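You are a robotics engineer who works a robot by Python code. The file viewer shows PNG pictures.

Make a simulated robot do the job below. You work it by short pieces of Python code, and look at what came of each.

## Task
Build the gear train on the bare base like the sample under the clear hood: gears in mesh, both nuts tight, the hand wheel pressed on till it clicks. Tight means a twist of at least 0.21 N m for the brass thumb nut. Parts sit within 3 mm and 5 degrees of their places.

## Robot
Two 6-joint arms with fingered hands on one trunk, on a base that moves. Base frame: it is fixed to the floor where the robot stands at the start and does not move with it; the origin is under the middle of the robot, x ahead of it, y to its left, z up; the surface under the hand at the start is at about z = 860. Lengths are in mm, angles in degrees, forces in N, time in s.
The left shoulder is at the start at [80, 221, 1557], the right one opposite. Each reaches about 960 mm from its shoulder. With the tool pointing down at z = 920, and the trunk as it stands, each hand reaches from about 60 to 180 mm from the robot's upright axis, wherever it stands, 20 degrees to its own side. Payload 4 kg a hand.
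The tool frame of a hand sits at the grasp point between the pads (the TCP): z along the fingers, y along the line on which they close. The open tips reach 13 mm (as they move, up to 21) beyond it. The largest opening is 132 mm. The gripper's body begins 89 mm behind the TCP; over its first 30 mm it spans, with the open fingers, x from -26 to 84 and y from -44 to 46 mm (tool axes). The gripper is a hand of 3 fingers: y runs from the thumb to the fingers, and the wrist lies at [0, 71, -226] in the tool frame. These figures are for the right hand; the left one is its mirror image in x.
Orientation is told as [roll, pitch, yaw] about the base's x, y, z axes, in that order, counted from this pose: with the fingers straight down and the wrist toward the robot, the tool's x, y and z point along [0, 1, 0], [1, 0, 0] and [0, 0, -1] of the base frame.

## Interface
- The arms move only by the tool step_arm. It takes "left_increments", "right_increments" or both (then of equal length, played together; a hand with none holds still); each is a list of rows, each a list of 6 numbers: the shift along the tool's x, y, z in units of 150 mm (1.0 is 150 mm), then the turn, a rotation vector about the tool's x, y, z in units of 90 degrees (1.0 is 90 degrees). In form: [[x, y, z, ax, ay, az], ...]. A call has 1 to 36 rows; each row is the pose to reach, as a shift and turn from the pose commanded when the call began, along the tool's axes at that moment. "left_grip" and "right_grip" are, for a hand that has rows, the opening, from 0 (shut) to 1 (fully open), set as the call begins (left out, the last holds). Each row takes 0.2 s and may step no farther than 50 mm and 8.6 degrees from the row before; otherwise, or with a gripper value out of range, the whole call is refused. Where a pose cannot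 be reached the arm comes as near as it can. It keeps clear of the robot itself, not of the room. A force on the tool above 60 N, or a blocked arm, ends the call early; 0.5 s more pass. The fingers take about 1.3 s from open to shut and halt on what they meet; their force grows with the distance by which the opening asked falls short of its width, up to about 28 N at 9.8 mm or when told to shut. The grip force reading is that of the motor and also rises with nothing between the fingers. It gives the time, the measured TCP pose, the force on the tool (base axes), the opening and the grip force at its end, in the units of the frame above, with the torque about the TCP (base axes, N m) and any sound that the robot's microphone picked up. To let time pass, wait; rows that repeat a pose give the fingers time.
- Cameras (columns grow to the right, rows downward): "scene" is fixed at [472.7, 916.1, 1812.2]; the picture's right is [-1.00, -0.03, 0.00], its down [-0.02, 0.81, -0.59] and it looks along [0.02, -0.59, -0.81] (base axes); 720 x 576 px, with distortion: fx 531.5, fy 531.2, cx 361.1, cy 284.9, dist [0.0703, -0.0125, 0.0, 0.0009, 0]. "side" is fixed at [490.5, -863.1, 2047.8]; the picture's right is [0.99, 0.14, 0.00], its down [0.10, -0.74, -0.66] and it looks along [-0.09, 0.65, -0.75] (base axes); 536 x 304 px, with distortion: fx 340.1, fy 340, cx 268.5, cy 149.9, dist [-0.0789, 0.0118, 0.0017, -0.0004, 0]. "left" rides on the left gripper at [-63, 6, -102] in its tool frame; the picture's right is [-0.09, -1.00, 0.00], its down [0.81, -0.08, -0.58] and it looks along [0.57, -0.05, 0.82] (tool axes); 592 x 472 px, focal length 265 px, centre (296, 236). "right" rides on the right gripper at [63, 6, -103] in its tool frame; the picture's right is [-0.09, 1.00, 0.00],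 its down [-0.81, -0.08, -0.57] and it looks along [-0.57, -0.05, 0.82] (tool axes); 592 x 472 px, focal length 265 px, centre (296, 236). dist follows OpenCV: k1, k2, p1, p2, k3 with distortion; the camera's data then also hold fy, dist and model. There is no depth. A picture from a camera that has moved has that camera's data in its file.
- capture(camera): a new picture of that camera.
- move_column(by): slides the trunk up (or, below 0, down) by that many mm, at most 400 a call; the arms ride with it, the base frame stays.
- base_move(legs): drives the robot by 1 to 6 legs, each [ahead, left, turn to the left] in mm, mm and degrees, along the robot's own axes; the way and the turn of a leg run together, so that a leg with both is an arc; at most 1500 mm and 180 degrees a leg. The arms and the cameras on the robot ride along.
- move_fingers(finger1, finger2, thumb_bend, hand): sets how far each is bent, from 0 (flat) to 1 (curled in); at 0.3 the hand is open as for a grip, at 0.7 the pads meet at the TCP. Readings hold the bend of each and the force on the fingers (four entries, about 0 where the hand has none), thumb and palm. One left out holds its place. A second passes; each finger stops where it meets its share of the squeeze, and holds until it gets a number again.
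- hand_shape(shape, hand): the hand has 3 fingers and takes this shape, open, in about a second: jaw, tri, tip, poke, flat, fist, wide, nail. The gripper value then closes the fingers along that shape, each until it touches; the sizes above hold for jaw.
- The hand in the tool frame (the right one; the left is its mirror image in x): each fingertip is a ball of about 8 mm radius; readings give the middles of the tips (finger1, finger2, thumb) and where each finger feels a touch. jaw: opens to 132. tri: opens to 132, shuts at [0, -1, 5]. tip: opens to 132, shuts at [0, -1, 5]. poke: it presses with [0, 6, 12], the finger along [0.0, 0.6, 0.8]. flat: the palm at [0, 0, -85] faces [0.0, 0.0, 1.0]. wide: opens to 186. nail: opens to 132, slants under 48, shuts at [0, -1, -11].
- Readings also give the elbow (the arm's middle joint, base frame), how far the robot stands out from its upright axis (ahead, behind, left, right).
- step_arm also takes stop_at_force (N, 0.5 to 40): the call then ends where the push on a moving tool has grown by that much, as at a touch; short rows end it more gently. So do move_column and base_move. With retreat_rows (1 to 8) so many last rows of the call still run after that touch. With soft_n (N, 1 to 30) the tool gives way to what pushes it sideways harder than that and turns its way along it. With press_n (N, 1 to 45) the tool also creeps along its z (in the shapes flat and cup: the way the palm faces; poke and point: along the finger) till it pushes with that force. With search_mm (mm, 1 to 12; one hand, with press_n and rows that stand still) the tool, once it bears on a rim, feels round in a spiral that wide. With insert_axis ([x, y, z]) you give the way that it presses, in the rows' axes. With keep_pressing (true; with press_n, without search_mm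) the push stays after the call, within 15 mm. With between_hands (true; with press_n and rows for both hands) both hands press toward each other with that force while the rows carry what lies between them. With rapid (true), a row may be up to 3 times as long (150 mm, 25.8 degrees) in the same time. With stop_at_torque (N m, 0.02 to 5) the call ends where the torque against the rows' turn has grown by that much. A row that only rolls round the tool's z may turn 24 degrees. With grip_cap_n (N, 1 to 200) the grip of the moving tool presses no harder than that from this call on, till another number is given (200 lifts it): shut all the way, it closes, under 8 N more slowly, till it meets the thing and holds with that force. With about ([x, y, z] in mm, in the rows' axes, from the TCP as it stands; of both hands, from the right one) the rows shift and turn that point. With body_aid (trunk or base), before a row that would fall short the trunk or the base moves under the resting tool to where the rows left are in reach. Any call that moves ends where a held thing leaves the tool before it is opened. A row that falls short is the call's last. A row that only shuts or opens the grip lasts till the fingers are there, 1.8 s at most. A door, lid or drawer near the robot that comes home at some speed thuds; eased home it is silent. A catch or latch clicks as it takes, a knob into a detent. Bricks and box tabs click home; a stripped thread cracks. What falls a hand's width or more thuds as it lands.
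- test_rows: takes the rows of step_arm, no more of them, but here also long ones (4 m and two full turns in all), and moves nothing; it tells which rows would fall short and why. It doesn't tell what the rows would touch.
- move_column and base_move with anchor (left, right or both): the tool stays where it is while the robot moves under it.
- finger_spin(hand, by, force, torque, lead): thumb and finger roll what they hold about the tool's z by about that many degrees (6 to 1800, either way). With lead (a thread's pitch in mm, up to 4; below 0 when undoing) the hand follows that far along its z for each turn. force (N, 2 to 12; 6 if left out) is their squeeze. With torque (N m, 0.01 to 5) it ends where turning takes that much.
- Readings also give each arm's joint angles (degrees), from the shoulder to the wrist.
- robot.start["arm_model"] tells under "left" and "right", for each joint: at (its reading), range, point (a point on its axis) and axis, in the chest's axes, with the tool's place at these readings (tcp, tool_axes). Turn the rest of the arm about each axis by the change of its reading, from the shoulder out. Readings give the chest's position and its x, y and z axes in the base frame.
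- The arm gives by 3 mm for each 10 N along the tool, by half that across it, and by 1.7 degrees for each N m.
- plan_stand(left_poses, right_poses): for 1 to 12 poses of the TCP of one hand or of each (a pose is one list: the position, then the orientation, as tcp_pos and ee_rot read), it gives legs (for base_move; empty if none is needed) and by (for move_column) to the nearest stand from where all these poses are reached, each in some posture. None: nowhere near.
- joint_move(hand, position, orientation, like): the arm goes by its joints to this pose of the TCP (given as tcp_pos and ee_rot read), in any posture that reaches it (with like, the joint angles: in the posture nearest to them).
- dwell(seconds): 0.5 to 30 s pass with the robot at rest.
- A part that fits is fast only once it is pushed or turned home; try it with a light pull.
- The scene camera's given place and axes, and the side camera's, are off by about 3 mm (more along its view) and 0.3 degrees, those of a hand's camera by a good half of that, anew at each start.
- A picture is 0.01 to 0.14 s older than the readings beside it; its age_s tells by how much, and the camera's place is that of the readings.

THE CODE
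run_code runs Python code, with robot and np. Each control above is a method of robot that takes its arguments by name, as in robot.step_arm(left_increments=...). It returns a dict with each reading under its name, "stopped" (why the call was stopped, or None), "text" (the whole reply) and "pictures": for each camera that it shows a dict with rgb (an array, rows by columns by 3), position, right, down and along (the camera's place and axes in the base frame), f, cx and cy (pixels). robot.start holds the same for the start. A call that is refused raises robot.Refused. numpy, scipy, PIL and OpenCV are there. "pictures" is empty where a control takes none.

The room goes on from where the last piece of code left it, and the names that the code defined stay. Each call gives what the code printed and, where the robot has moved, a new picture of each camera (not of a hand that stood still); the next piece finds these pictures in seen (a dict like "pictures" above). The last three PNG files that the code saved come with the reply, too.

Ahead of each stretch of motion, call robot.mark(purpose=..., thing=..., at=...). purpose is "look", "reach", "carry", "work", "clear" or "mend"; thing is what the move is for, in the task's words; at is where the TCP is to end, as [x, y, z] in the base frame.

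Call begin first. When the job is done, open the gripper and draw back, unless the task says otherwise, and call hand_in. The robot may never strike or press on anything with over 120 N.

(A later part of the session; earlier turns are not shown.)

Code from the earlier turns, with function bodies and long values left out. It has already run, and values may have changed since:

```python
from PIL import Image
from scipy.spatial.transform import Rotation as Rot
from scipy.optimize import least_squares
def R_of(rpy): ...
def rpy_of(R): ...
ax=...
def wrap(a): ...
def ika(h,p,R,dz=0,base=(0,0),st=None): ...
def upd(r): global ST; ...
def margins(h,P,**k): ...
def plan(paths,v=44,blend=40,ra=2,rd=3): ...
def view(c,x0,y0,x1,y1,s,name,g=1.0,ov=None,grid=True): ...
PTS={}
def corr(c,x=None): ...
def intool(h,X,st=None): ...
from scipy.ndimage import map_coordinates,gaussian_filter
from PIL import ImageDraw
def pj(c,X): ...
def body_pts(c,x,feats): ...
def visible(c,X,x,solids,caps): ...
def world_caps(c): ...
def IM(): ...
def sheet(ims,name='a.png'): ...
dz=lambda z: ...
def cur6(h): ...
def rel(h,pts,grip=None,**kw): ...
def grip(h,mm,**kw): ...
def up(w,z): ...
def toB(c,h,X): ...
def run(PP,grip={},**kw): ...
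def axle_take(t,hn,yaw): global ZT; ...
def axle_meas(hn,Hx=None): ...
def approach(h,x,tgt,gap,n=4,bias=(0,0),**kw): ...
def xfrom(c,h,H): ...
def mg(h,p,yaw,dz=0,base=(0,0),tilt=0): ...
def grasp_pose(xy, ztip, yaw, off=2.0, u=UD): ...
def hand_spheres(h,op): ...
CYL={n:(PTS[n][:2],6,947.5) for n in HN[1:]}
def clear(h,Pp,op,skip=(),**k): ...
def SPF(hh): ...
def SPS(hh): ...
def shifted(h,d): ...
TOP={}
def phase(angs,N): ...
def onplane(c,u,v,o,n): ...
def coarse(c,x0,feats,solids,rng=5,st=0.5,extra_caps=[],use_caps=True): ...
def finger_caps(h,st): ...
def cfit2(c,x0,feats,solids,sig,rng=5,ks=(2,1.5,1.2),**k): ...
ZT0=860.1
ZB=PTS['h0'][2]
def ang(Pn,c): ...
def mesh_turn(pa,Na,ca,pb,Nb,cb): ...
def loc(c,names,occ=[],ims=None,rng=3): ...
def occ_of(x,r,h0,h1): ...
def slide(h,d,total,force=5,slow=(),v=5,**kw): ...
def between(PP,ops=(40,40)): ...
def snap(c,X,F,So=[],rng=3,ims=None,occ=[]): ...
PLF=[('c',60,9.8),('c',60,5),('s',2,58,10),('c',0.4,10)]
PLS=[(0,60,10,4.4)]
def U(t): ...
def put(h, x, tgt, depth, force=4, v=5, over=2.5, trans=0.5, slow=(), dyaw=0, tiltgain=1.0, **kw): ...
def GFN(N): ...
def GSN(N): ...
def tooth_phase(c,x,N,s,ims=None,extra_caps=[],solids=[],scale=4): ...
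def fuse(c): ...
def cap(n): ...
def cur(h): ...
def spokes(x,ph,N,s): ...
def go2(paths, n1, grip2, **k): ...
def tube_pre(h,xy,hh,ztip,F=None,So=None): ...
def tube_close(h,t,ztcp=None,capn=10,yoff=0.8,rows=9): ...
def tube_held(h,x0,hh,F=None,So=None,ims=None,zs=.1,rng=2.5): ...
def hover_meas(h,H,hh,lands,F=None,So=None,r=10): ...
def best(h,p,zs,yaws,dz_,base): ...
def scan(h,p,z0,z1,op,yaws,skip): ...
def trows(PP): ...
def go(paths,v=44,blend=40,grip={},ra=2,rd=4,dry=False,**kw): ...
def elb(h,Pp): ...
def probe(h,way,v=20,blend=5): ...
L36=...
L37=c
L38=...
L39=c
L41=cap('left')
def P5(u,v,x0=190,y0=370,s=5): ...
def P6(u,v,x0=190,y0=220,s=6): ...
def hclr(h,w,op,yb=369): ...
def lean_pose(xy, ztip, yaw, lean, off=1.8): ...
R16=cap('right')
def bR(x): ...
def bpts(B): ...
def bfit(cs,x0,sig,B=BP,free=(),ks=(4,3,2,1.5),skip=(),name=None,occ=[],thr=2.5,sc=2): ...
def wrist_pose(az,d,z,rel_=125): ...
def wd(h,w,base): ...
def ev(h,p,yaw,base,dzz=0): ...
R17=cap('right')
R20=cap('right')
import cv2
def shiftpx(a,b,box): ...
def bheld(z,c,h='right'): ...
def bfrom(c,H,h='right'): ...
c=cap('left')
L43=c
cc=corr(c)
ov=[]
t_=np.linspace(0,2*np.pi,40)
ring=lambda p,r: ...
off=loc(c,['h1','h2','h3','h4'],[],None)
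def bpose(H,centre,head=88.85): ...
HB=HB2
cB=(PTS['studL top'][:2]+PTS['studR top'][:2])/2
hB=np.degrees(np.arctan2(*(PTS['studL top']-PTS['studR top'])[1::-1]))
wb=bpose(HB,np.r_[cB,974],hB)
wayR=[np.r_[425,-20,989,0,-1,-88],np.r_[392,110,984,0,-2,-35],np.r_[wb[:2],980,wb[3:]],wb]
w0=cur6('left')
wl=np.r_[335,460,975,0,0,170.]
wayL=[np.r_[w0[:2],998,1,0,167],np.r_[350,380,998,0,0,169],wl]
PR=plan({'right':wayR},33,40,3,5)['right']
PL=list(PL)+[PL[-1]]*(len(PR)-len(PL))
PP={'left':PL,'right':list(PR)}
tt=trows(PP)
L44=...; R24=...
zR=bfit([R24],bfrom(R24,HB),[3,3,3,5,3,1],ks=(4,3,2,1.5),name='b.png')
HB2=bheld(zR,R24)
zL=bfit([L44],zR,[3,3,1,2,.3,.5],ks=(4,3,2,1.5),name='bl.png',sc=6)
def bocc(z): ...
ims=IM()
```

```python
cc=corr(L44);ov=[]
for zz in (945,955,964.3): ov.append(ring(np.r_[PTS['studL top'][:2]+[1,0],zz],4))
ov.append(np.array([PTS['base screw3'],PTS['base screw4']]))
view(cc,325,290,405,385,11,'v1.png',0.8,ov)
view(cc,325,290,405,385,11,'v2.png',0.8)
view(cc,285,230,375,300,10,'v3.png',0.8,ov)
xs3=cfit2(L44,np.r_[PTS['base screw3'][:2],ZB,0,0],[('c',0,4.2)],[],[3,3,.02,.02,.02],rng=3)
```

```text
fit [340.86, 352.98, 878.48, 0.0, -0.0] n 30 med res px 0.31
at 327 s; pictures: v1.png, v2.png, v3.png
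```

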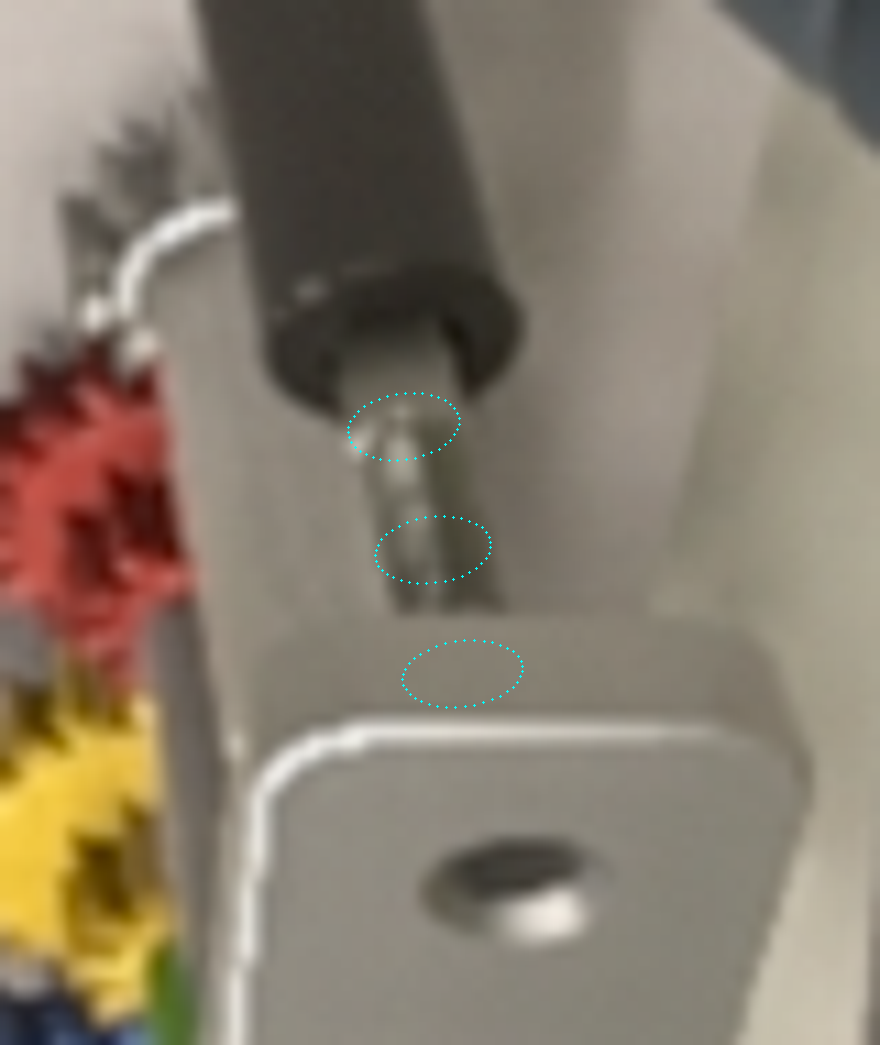

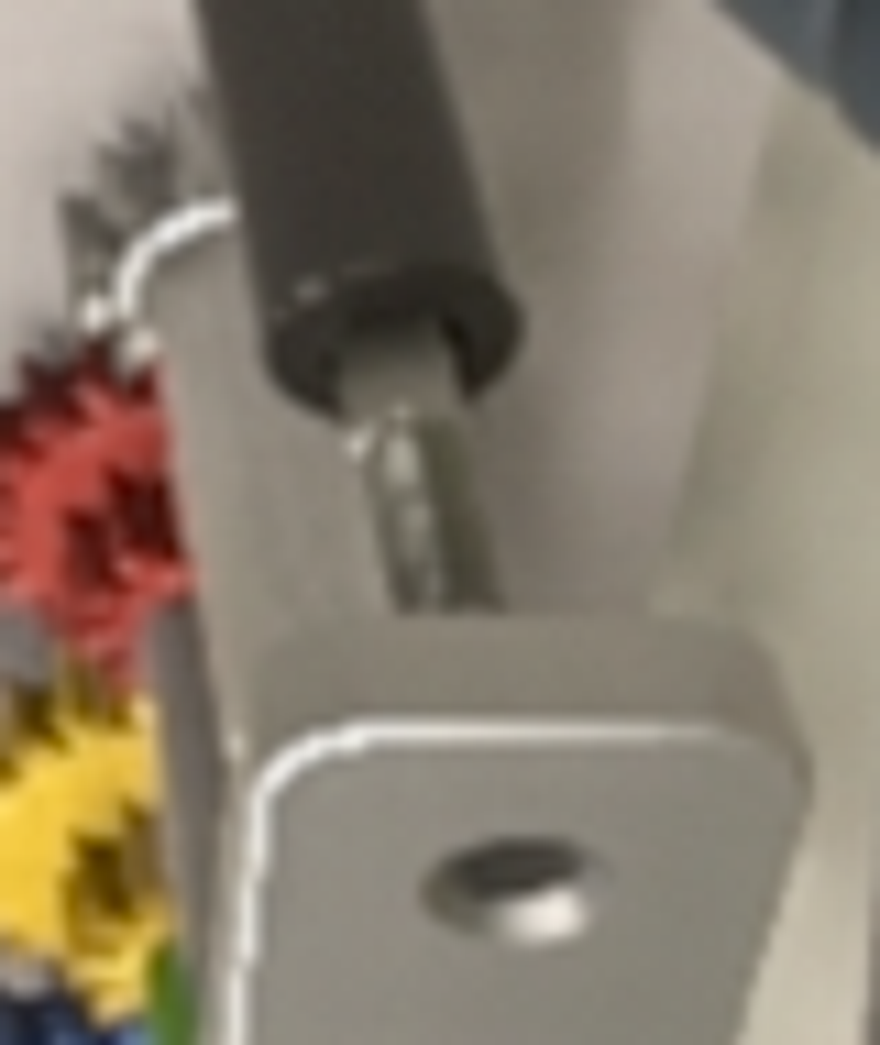

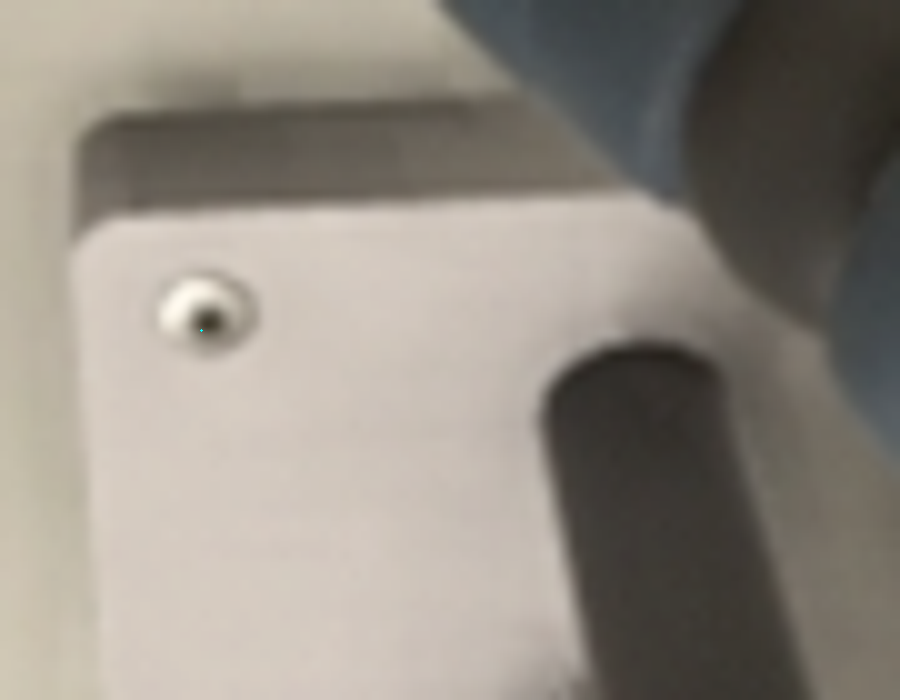

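```python
def bmove(z,c,centre,rph,trans=0.3):
    # new commanded pose that takes the bridge from fit z to centre / roll,pitch,heading (same picture frame)
    w0=cur6('right');m=np.r_[c['st']['right_tcp_pos']];dR=bR(np.r_[0,0,0,rph])@bR(z).T
    r1=rpy_of(dR@R_of(w0[3:]));r1[2]=w0[5]+wrap(r1[2]-w0[5])
    return np.r_[np.array(centre)+dR@(m-z[:3])+(1-trans)*(w0[:3]-m),r1]
w0=cur6('right');w1=bmove(zR,R24,zR[:3]+[1.05,-0.6,0],[0,0,88.38+0.36]);print(w0,w1)
rows=[w0+(w1-w0)*0.5+dz(-0.5),w1+dz(-2),w1+dz(-4),w1+dz(-5.5),w1+dz(-7),w1+dz(-8.5),w1+dz(-10),w1+dz(-11.5),w1+dz(-12.5)]
r=run({'right':rows},stop_at_force=2);print(r['right_touch'])
R25=cap('right');L45=cap('left')
zR=bfit([R25],bfrom(R25,HB2),[3,3,3,5,3,1],ks=(4,3,2,1.5),name='b.png');HB3=bheld(zR,R25);print(HB2[0],HB3[0],np.degrees(Rot.from_matrix(HB3[1]@HB2[1].T).as_rotvec()))
zL=bfit([L45],zR,[3,3,1,2,.3,.5],ks=(4,3,2,1.5));view(corr(L45),325,290,405,385,8,'v2.png',0.8)
```

```text
[376.3 184.9 975.8   0.8  -3.4  -1.5] [377.4 184.3 975.7   2.   -1.3  -1.3]
t 328.9 stopped: None | sound: None
right [376.9, 184.1, 963.4] [1.9, -1.2, -1.2] F [-0.6, -0.6, -2.3] T [-0.01, -0.01, -0.02] w 26.0 g 24.4 ff [9.2, 9.6, 0.1, 0.0, 18.4, 0.0]
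  err [-0.5 -0.2  0.2 -0.1  0.1  0.1] tips [[12.6, 21.0, -10.2], [-11.7, 20.9, -11.1], [-0.5, -20.4, -14.0]] meanF None
[[12.5, 15.9, -2.6], [-12.0, 15.9, -3.9], [-1.3, -18.5, -3.5]]
  bridge [375.98, 183.68, 961.18, -1.17, -0.09, 88.89] n 325 med res 0.24
[-0.6 -1.5  2.1] [-0.7 -1.2  2. ] [-1.3 -0.  -0. ]
  bridge [376.53, 181.69, 960.08, 1.87, 0.15, 88.66] n 205 med res 0.24
at 329 s; pictures: scene, right, side, b.png, v2.png
```

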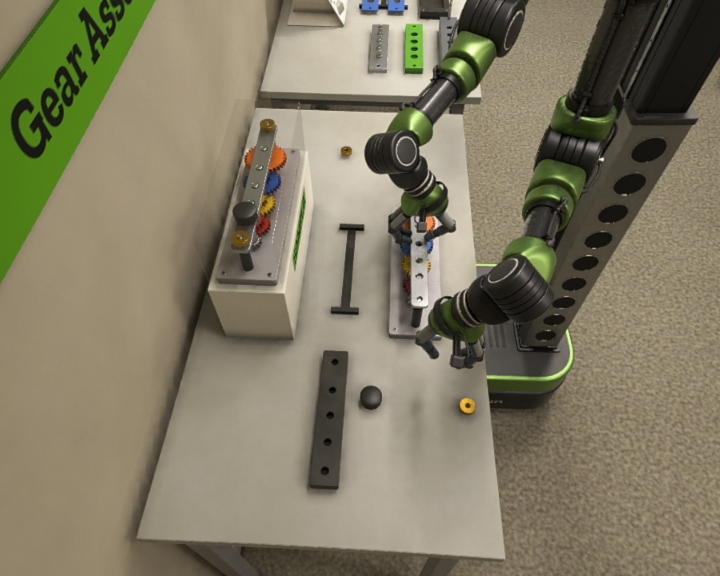

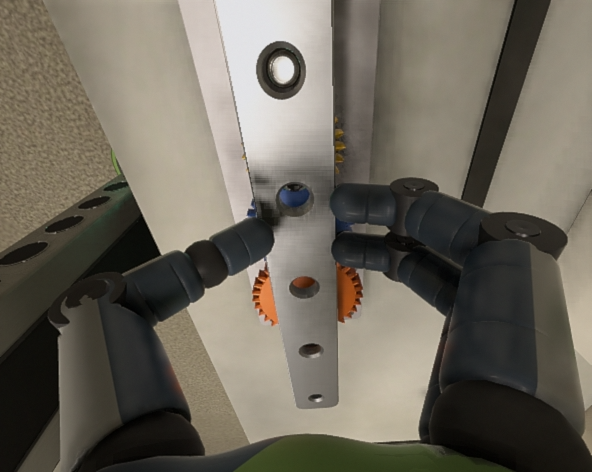

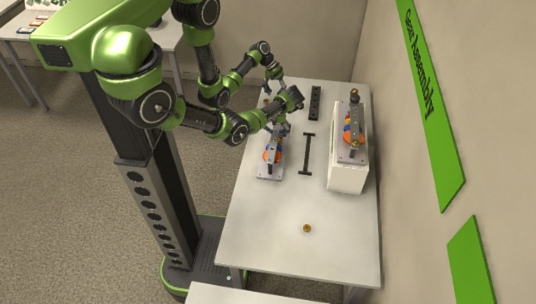

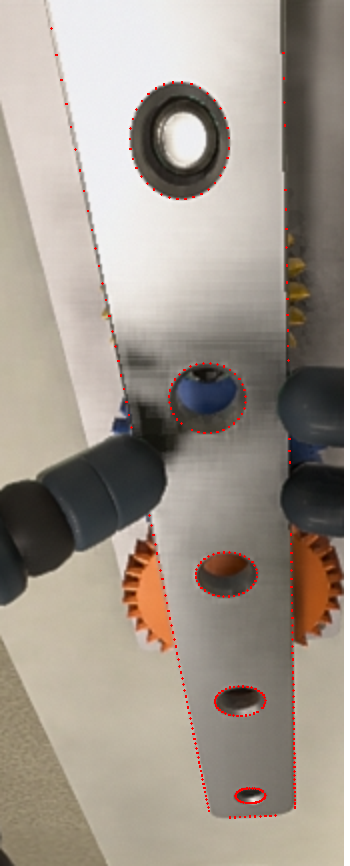

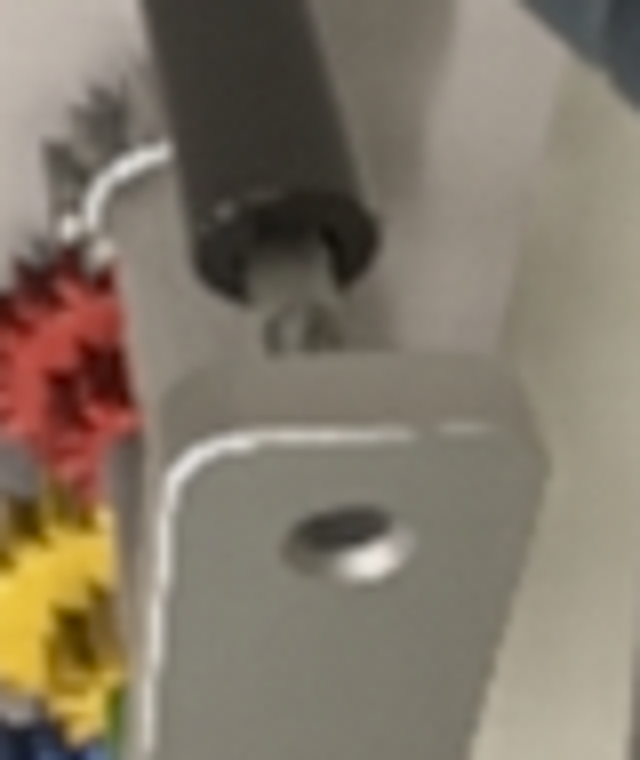

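```python
w0=cur6('right');w1=bmove(zR,R25,zR[:3]+[-0.2,0,0],[zR[3]+0.7,0,88.8],trans=0)
zs=[2.5,5,7.5,10,11.5,13,14.5,16,18,20,21.5,23,24.5]
r=run({'right':[w1+dz(-k) for k in zs]},stop_at_force=2.5);print(r['right_touch'])
R26=cap('right');L46=cap('left')
zR=bfit([R26],bfrom(R26,HB3),[3,3,3,5,3,1],ks=(4,3,2,1.5),name='b.png');HB4=bheld(zR,R26);print(HB3[0],HB4[0],np.degrees(Rot.from_matrix(HB4[1]@HB3[1].T).as_rotvec()))
view(corr(L46),315,270,405,385,8,'v2.png',0.8)
```

```text
t 332.0 stopped: stopped in row 13 (right hand): the force on the tool changed by as much as was asked; the commanded pose now lies on the row's line, as far along as the tool got | sound: None
right [376.6, 185.5, 942.3] [1.6, -0.7, -1.3] F [-0.5, -0.7, -2.5] T [-0.04, -0.04, -0.04] w 25.5 g 24.1 ff [8.7, 9.5, 0.0, 0.1, 18.7, 0.0]
  err [-0.4  1.3  3.5 -0.2 -0.1  0. ] tips [[12.6, 21.0, -10.2], [-12.2, 21.5, -10.8], [-0.4, -19.0, -15.5]] meanF None
[[12.8, 16.3, -1.9], [-12.1, 17.6, -3.1], [-0.9, -16.5, -5.1]]
  bridge [375.65, 185.02, 939.99, 4.02, 0.12, 88.76] n 321 med res 0.26
[-0.7 -1.2  2. ] [-0.6 -1.   2.1] [ 4.7 -0.   0.2]
at 332 s; pictures: scene, right, side, b.png, v2.png
```

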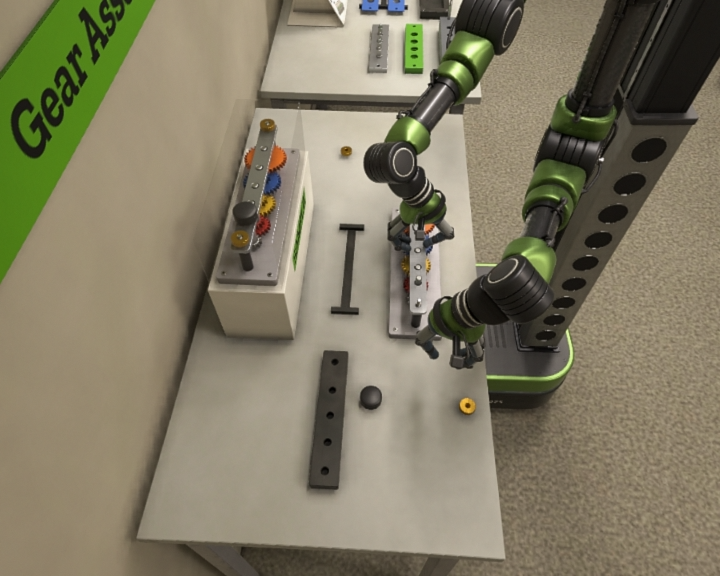

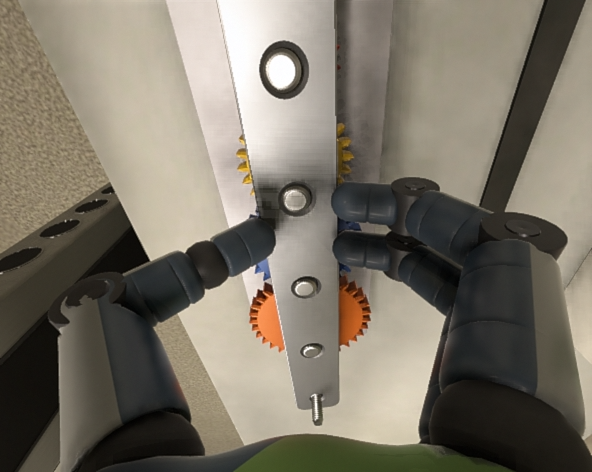

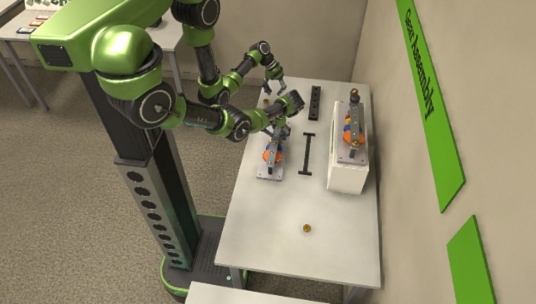

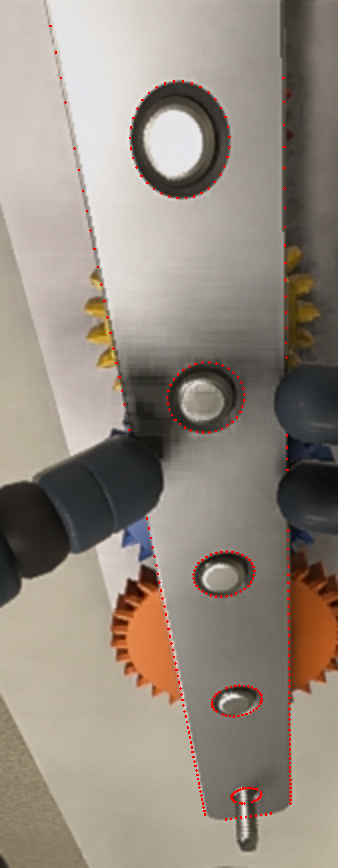

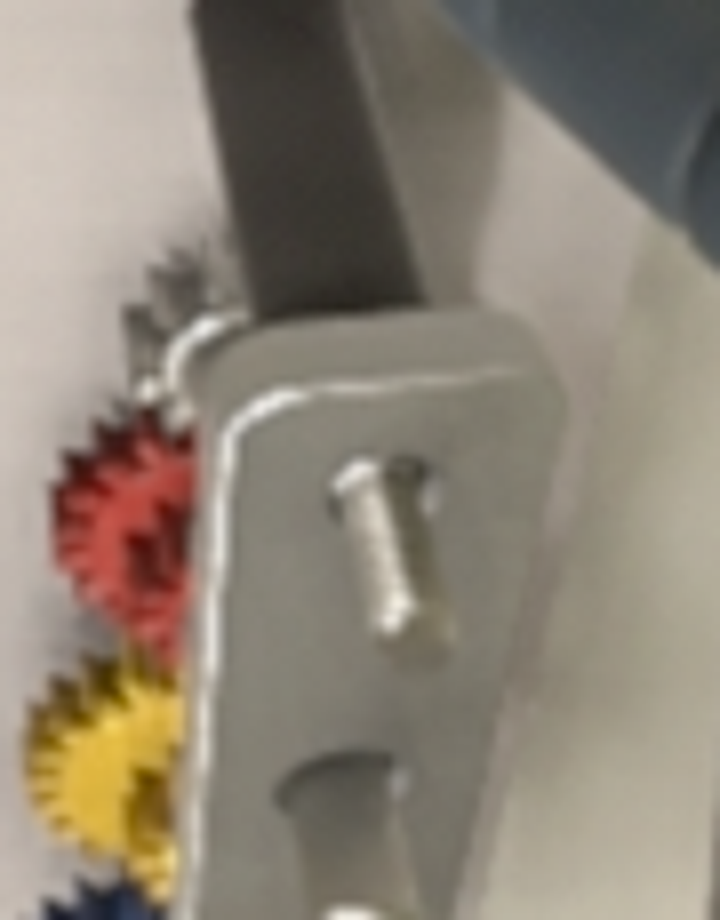

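```python
r=rel('right',[[0,0,-1.2],[0,0,-2.2],[0,0,-2.2]])
robot.mark(purpose='clear',thing='bridge',at=[376,185,990])
r=grip('right',46)
R27=cap('right');L47=cap('left')
zR=bfit([R27],zR,[3,3,3,5,3,1],ks=(4,3,2,1.5))
ims=IM()
def crop(c,box,s,g=0.7):
    x0,y0,x1,y1=box;return Image.fromarray((255*(c['rgb'][y0:y1,x0:x1]/255.)**g).astype(np.uint8)).resize(((x1-x0)*s,(y1-y0)*s),Image.BICUBIC)
sheet([crop(R20,(0,190,100,280),6),crop(L37,(225,335,290,395),9),crop(L44,(180,40,255,115),7)],'n.png')
sheet([crop(L37,(470,275,545,355),7),crop(L41,(0,315,45,380),7),crop(L44,(440,25,545,120),6)],'w.png')
```

```text
t 332.8 stopped: None | sound: None
right [376.8, 185.5, 941.9] [1.7, -0.8, -1.3] F [0.4, -1.1, 3.2] T [-0.04, -0.07, -0.03] w 26.1 g 23.9 ff [9.6, 10.8, 0.1, 0.0, 20.6, 0.0]
  err [ 0.2  0.   1.8  0.1 -0.1  0. ] tips [[12.6, 21.0, -10.2], [-12.2, 21.5, -10.8], [-0.4, -19.0, -15.5]] meanF None
t 334.9 stopped: None | sound: None
right [377.0, 185.7, 941.9] [1.8, -0.7, -1.3] F [0.0, -1.1, 0.2] T [0.01, -0.02, -0.01] w 46.4 g 0.1 ff [0.0, 0.0, 0.0, 0.0, 0.0, 0.1]
  err [0.3 0.2 1.1 0.2 0.  0. ] tips [[11.5, 31.0, -10.7], [-11.7, 31.2, -9.7], [0.4, -32.2, -12.7]] meanF [-0.38, -0.07, 0.3]
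  bridge [376.05, 184.99, 939.02, -1.24, 0.18, 88.73] n 338 med res 0.33
at 335 s; pictures: scene, right, side, n.png, w.png
```

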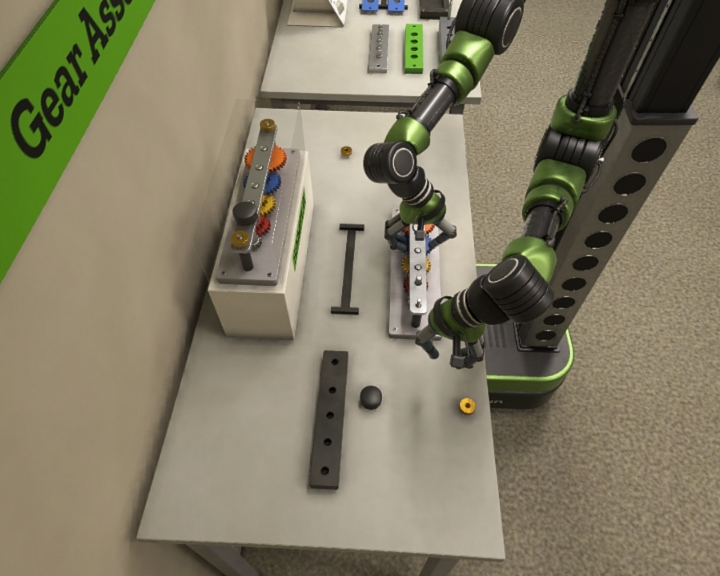

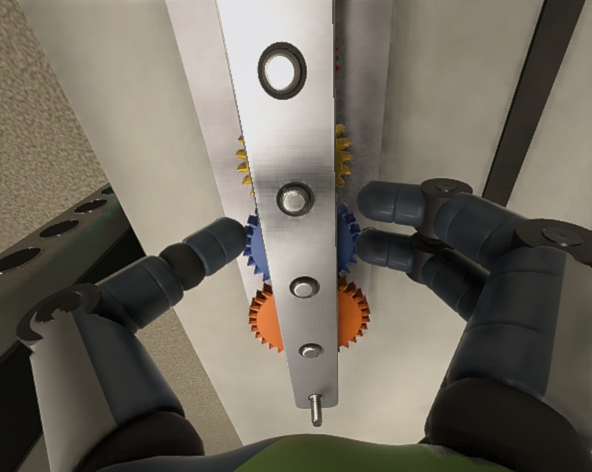

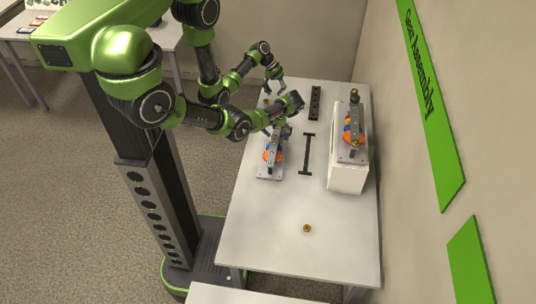

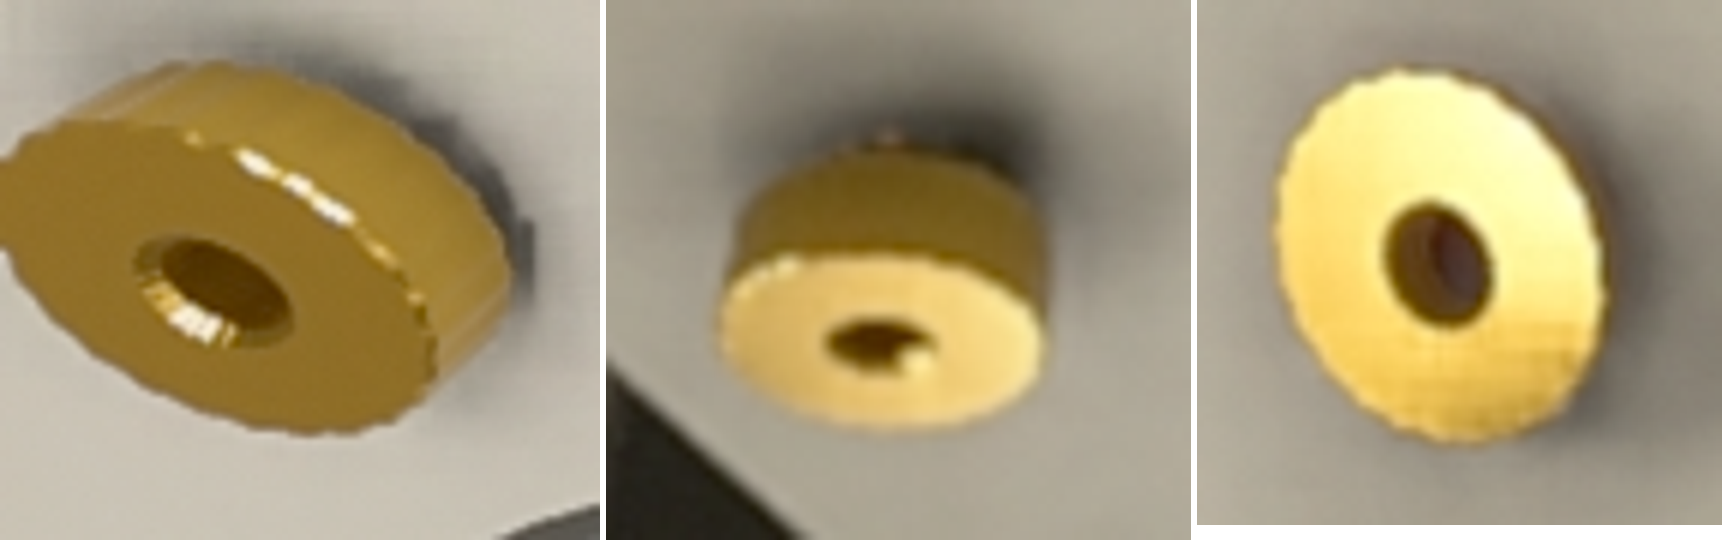

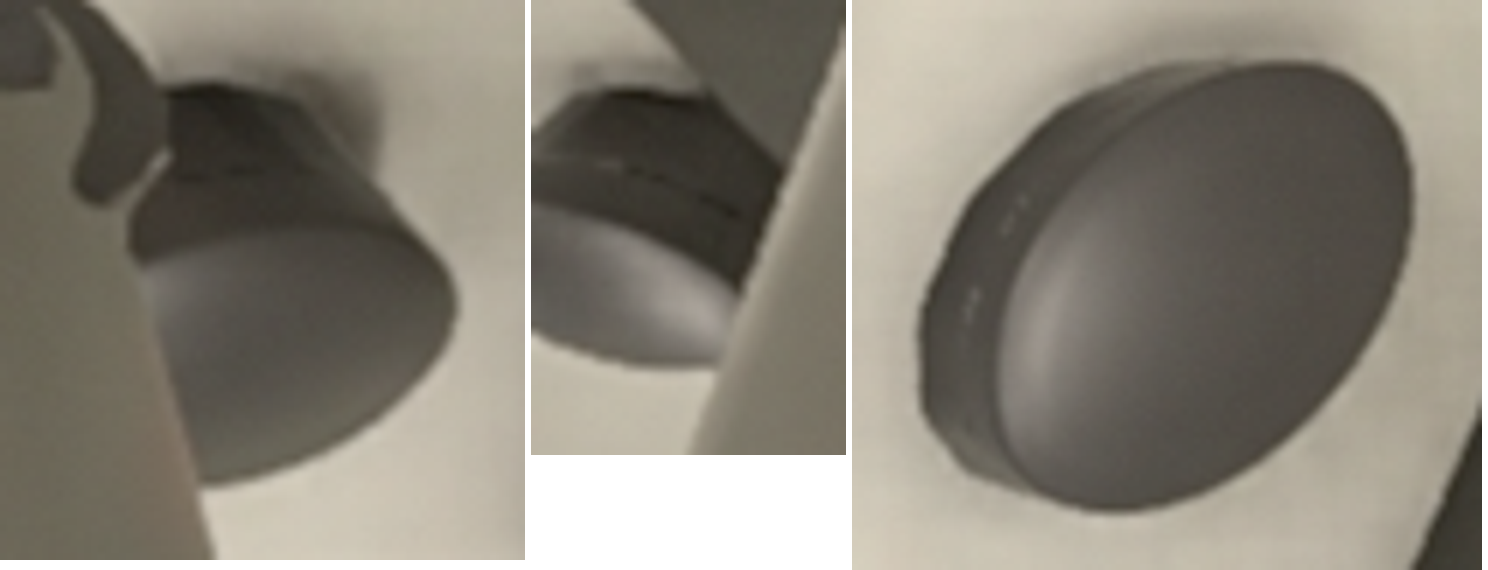

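```python
def mfit(cs,x0,featf,p0,sigp,solidf,ks=(4,3,2,1.5),name=None,sc=6,thr=2.5,shift=0.7):
    # several pictures of one upright round thing: xy, shape parameters, and a small offset for each picture
    n=len(cs);z0=np.r_[x0[:2],p0,np.zeros(3*n)];sg=np.r_[5,5,sigp,np.ones(3*n)*shift];z=z0.copy();m=len(p0)
    def XX(z,i): return np.r_[np.r_[z[:2],x0[2]]+z[2+m+3*i:5+m+3*i],0,0]
    pre=[(corr(c),gaussian_filter(255*(c['rgb']/255.)**0.7,(0.6,0.6,0)),world_caps(c)) for c in cs]
    for k in ks:
        obs=[]
        for i,(cc,img,caps) in enumerate(pre):
            x=XX(z,i);X,Tg=body_pts(cc,x,featf(z[2:2+m]));p=pj(cc,X);t=pj(cc,X+0.1*Tg)-p;t/=np.linalg.norm(t,axis=1)[:,None];nn=np.c_[-t[:,1],t[:,0]]
            ok=visible(cc,X,x,solidf(z[2:2+m]),caps)&(p[:,0]>3)&(p[:,1]>3)&(p[:,0]<img.shape[1]-4)&(p[:,1]<img.shape[0]-4)
            ds=np.arange(-k-.5,k+.51,0.25);S=p[:,None,:]+nn[:,None,:]*ds[None,:,None]
            V=np.stack([map_coordinates(img[...,j],[S[...,1],S[...,0]],order=3,mode='nearest') for j in range(3)],-1)
            G=np.linalg.norm(V[:,4:]-V[:,:-4],axis=-1)/np.sqrt(3);dd=ds[2:-2]
            j=np.argmax(G*np.exp(-0.5*(dd/(1.2*k))**2),1);ii=np.arange(len(p));ok&=(j>0)&(j<len(dd)-1)&(G[ii,j]>thr)
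            obs.append((cc,ok,p+nn*dd[j][:,None],nn))
        def f(z):
            r=np.concatenate([((pj(cc,body_pts(cc,XX(z,i),featf(z[2:2+m]))[0])-E)*nn).sum(1)[ok] for i,(cc,ok,E,nn) in enumerate(obs)])/max(0.5,k/4)
            return np.r_[np.sign(r)*np.sqrt(np.log1p(r*r))*0.5,(z-z0)/sg]
        z=least_squares(f,z).x
    print('xy',np.round(z[:2],2).tolist(),'p',np.round(z[2:2+m],2).tolist(),'offs',np.round(z[2+m:],1).tolist())
    if name:
        ims=[]
        for i,(c,(cc,ok,E,nn)) in enumerate(zip(cs,obs)):
            p=pj(cc,body_pts(cc,XX(z,i),featf(z[2:2+m]))[0])[ok];a0=np.maximum(p.min(0)-8,0).astype(int);a1=np.minimum(p.max(0)+8,c['rgb'].shape[1::-1]).astype(int)
            im=crop(c,(*a0,*a1),sc);d=ImageDraw.Draw(im)
            for q in p:
                u,v=(q-a0+.5)*sc-.5;d.ellipse([u-1,v-1,u+1,v+1],fill=(0,255,255))
            ims.append(im)
        sheet(ims,name)
    return z
nf=lambda p:[('c',p[1],p[0],60),('c',p[1],p[3],24),('c',p[2],p[0],60)]
ns=lambda p:[(p[2],p[1],p[0]-.2)]
zn=mfit([R16,R17,R20],np.r_[548.4,-208.6,ZT0],nf,[15,15,4,5.3],[2,2,3,1],ns,name='n1.png')
zn2=mfit([L36,L37,L44],np.r_[286.5,510.5,ZT0],nf,[15,15,4,5.3],[2,2,3,1],ns,name='n2.png',sc=8)
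```

```text
xy [548.64, -208.81] p [14.78, 15.74, 3.87, 4.15] offs [0.9, -0.5, -0.0, -0.4, -0.6, -0.2, -0.5, 1.1, 0.3]
xy [287.91, 511.26] p [14.71, 15.06, 5.6, 4.84] offs [-0.0, 0.5, -0.5, 0.0, -0.4, 0.7, 0.1, -0.1, -0.2]
at 335 s; pictures: n1.png, n2.png
```

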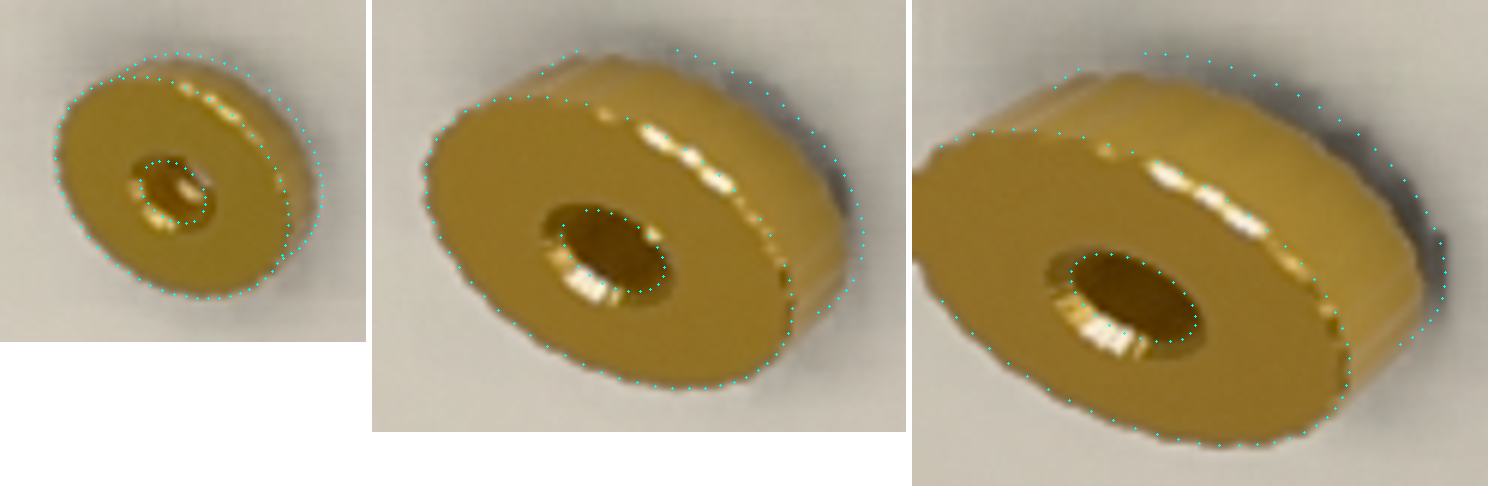

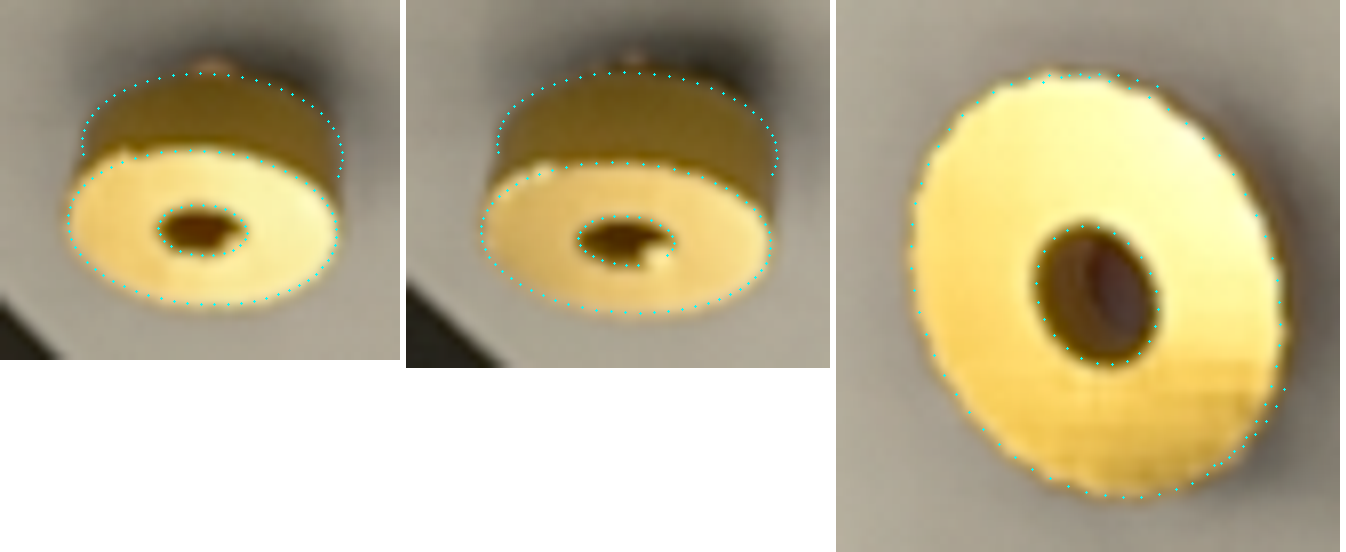

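```python
ims=[crop(L39,(395,95,470,165),9,0.9),crop(R27,(300,385,335,435),12,0.9),crop(L43,(300,400,335,455),11,0.9)]
sheet(ims,'t.png')
import matplotlib;matplotlib.use('Agg');import matplotlib.pyplot as plt
fig,ax=plt.subplots(4,1,figsize=(12,9))
for a_,(c_,n) in zip(ax,((L39,'studR top'),(R27,'studR top'),(L43,'studR top'),(L38,'studR top'))):
    cc=corr(c_);o=PTS[n][:2];d=cc['position'][:2]-o;a0=np.arctan2(d[1],d[0]);zz=np.arange(938,966,0.1);g=cv2.cvtColor(c_['rgb'],cv2.COLOR_RGB2GRAY).astype(float)
    for da in(-0.5,0,0.5):
        X=np.c_[o[0]+3.7*np.cos(a0+da)+0*zz,o[1]+3.7*np.sin(a0+da)+0*zz,zz];p=pj(cc,X);a_.plot(zz,map_coordinates(g,[p[:,1],p[:,0]],order=3))
    a_.set_xticks(range(938,967,2));a_.grid()
plt.savefig('p.png')
```

```text
Traceback (most recent call last):
  File "code169", line 3, in <module>
    import matplotlib;matplotlib.use('Agg');import matplotlib.pyplot as plt
    ^^^^^^^^^^^^^^^^^
ModuleNotFoundError: No module named 'matplotlib'
at 335 s; pictures: t.png
```

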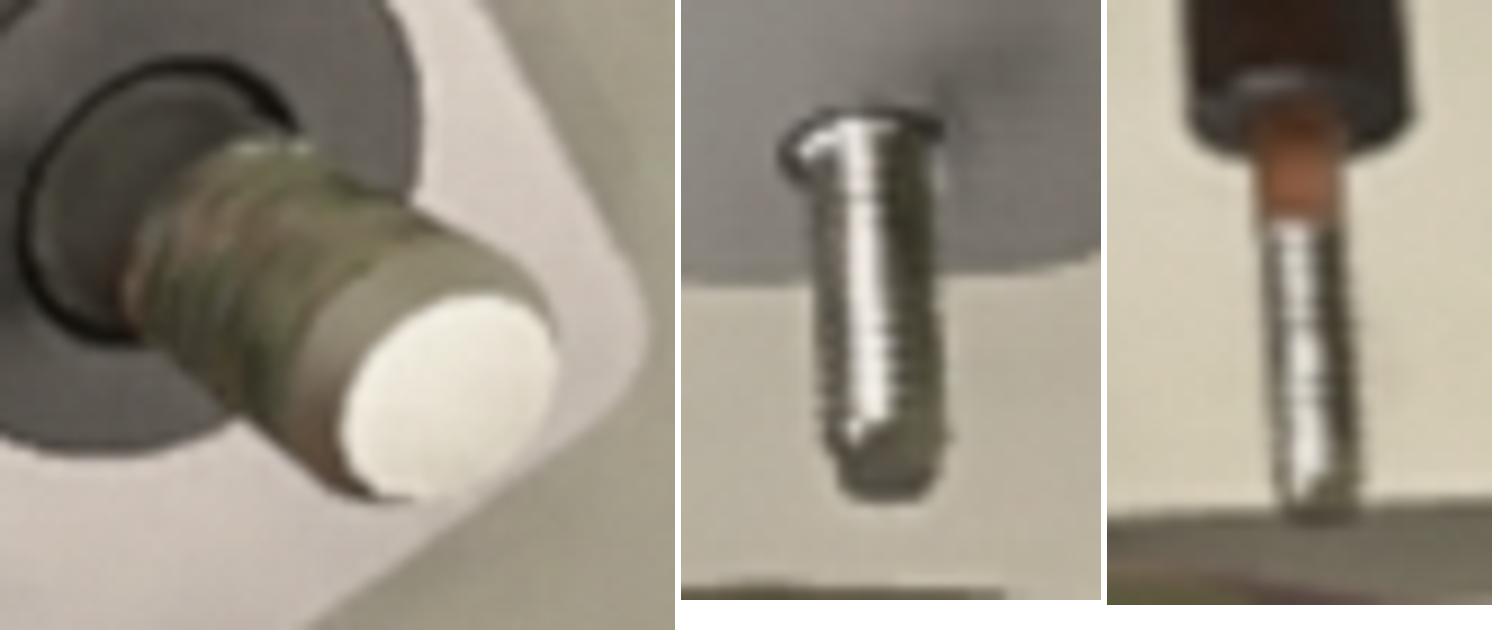

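```python
for k in ['h1','h2','h3','h4','h0s','h2s','h3s','ohub','bpin']: CYL.pop(k,None)
for i,s_ in enumerate(np.linspace(-160,160,17)): CYL['br%d'%i]=(np.array([375.4+s_*0.022,184+s_]),18,948.5)
def scan2(h,p,zs,yaws):
    for y in yaws:
        ws=[np.r_[p[:2],z_,0,0,y] for z_ in zs];s=ika(h,ws[0][:3],R_of(ws[0][3:]));print('  ',h,y,margins(h,ws),int(s[0][0][6]) if s else None,wd(h,ws[0],(39.8,-88)))
scan2('left',[378.8,336.4],[962,1000],[140,160,180,200]);scan2('right',[371.9,31.5],[962,1000],[-20,-35,-50,-70,-90,-110])
scan2('left',[287.9,511.3],[876,920],[165,180,195]);scan2('right',[548.6,-208.8],[876,930],[-70,-80,-90,-100])
scan2('left',[469,500],[885,930],[135,150,165,180]);scan2('left',[378,281.7],[965,1010],[135,150,165,180,195])
wr=np.r_[548.6,-208.8,935,0,0,-85.];w0=cur6('right')
wayR=[np.r_[w0[:2],990,0,0,-2],np.r_[450,30,992,0,0,-42],wr]
wl=grasp_pose([287.9,511.3],893,180,off=-2,u=U(0.));wayL=[np.r_[wl[:2],930,wl[3:]],wl]
PP=go({'left':wayL,'right':wayR},dry=True,blend=20);print(np.round(PP['right']))
```

```text
left 140 [18, 13] 95 (322, 50)
   left 160 [32, 27] 110 (298, 49)
   left 180 [33, 27] 129 (276, 47)
   left 200 [17, 15] 154 (262, 42)
   right -20 [4, 0] 73 (449, 44)
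   right -35 [12, 8] 85 (431, 44)
   right -50 [21, 17] 97 (412, 43)
   right -70 [34, 29] 113 (389, 44)
   right -90 [38, 35] 133 (369, 46)
   right -110 [15, 13] 156 (356, 50)
   left 165 [30, 24] 84 (408, 75)
   left 180 [31, 31] 96 (390, 75)
   left 195 [32, 32] 110 (373, 74)
   right -70 [22, 14] 71 (454, 4)
   right -80 [28, 20] 79 (442, 3)
   right -90 [33, 26] 87 (429, 3)
   right -100 [40, 32] 95 (417, 4)
   left 135 [29, 22] 74 (513, 54)
   left 150 [37, 30] 87 (494, 54)
   left 165 [43, 39] 100 (476, 53)
   left 180 [47, 48] 114 (460, 52)
   left 135 [20, 14] 96 (287, 43)
   left 150 [30, 24] 108 (269, 43)
   left 165 [30, 23] 121 (252, 41)
   left 180 [28, 21] 137 (239, 38)
   left 195 [14, 12] 157 (230, 34)
left 16 margins [26, 26, 27, 27, 28, 29, 29, 30, 31, 32, 31, 31, 31, 31, 31, 31]
right 16 margins [13, 8, 7, 7, 8, 9, 10, 11, 13, 14, 16, 18, 20, 21, 22, 22]
test: every row is in reach
left fingertips at the last pose, as now bent (base frame): [[264.0, 523.0, 892.0], [264.0, 499.0, 892.0], [309.0, 511.0, 893.0]]
right fingertips at the last pose, as now bent (base frame): [[564.0, -240.0, 942.0], [540.0, -242.0, 941.0], [546.0, -178.0, 943.0]]
[[ 377.  186.  955.    1.   -1.   -1.]
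 [ 378.  184.  982.    0.   -0.   -2.]
 [ 390.  158.  990.    0.    0.   -9.]
 [ 403.  130.  991.    0.    0.  -16.]
 [ 416.  102.  991.    0.    0.  -23.]
 [ 429.   75.  991.    0.    0.  -31.]
 [ 442.   47.  992.    0.    0.  -38.]
 [ 456.   15.  988.    0.    0.  -45.]
 [ 472.  -22.  979.    0.    0.  -51.]
 [ 487.  -60.  971.    0.    0.  -58.]
 [ 502.  -97.  962.    0.    0.  -65.]
 [ 518. -134.  953.    0.    0.  -72.]
 [ 530. -164.  946.    0.    0.  -77.]
 [ 539. -186.  940.    0.    0.  -81.]
 [ 546. -201.  937.    0.    0.  -84.]
 [ 549. -209.  935.    0.    0.  -85.]]
at 335 s; pictures: scene, side
```

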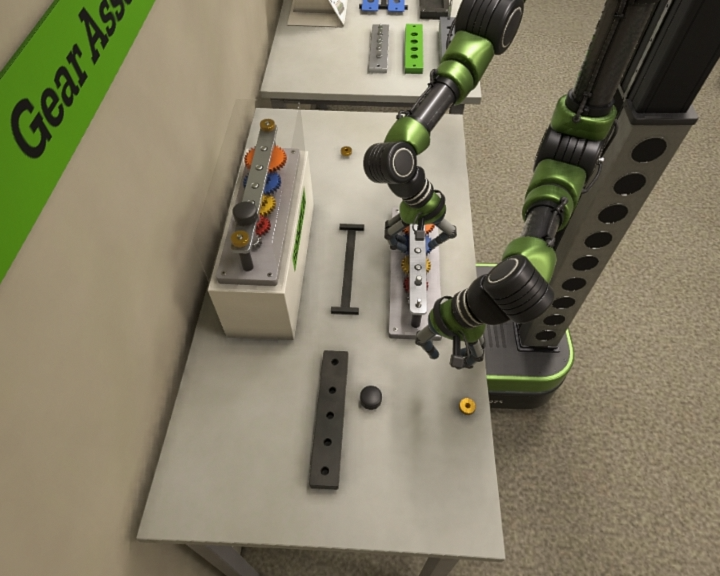

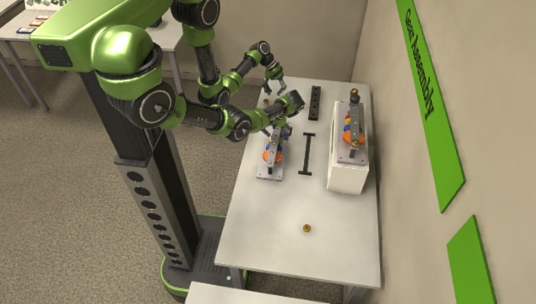

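```python
robot.mark(purpose='reach',thing='brass thumb nuts',at=[548.6,-208.8,876.5])
r=go({'left':wayL,'right':wayR},blend=20,grip={'left':44})
r=upd(robot.hand_shape(shape='tip',hand='right'))
NF=[('c',15,14.75,72),('c',15,5.2,30),('s',7,14,14.8)];NS=[(6,15,14.6,4.3),(0,6,10,4.3)]
ims=IM();cL=cap('left');cR=cap('right')
nL=cfit2(cL,np.r_[287.9,511.3,ZT0,0,0],NF,NS,[3,3,.5,.1,.1],rng=4,name=ims,scale=6)
nR=cfit2(cR,np.r_[548.6,-208.8,ZT0,0,0],NF,NS,[3,3,.5,.1,.1],rng=4,name=ims,scale=6);sheet(ims)
print(intool('left',nL[:3],cL['st']),intool('right',nR[:3],cR['st']))
```

```text
left 16 margins [26, 26, 27, 27, 28, 29, 29, 30, 31, 32, 31, 31, 31, 31, 31, 31]
right 16 margins [13, 8, 7, 7, 8, 9, 10, 11, 13, 14, 16, 18, 20, 21, 22, 22]
test: every row is in reach
left fingertips at the last pose, as now bent (base frame): [[264.0, 523.0, 892.0], [264.0, 499.0, 892.0], [309.0, 511.0, 893.0]]
right fingertips at the last pose, as now bent (base frame): [[564.0, -240.0, 942.0], [540.0, -242.0, 941.0], [546.0, -178.0, 943.0]]
t 338.6 stopped: None | sound: None
left [286.1, 511.1, 897.2] [0.2, 0.2, -180.0] F [-0.1, 0.8, 0.8] T [0.01, -0.02, 0.03] w 44.2 g 0.1 ff [0.0, 0.1, 0.1, 0.1, 0.0, 0.1]
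right [549.3, -209.3, 932.2] [-0.2, 0.4, -85.0] F [0.2, -0.4, -0.3] T [0.0, 0.01, 0.0] w 47.4 g 0.2 ff [0.0, 0.1, 0.0, 0.0, 0.1, 0.0]
  err [ 0.2 -0.2 -0.3  0.2  0.2  0. ] tips [[-11.9, 29.6, 4.7], [12.5, 30.1, 5.4], [-0.7, -30.6, 4.3]] meanF None
  err [ 0.7 -0.5 -2.8 -0.2  0.4  0. ] tips [[11.5, 31.0, -10.7], [-11.7, 31.2, -9.7], [0.4, -32.2, -12.7]] meanF None
  fit [288.0, 510.89, 859.38, 0.0, -0.01] n 110 med res px 0.25
  fit [548.41, -208.2, 859.91, -0.0, 0.0] n 110 med res px 0.20
[ 0.1 -2.  37.5] [ 0.1 -1.3 71.6]
at 339 s; pictures: scene, right, left, side, a.png
```

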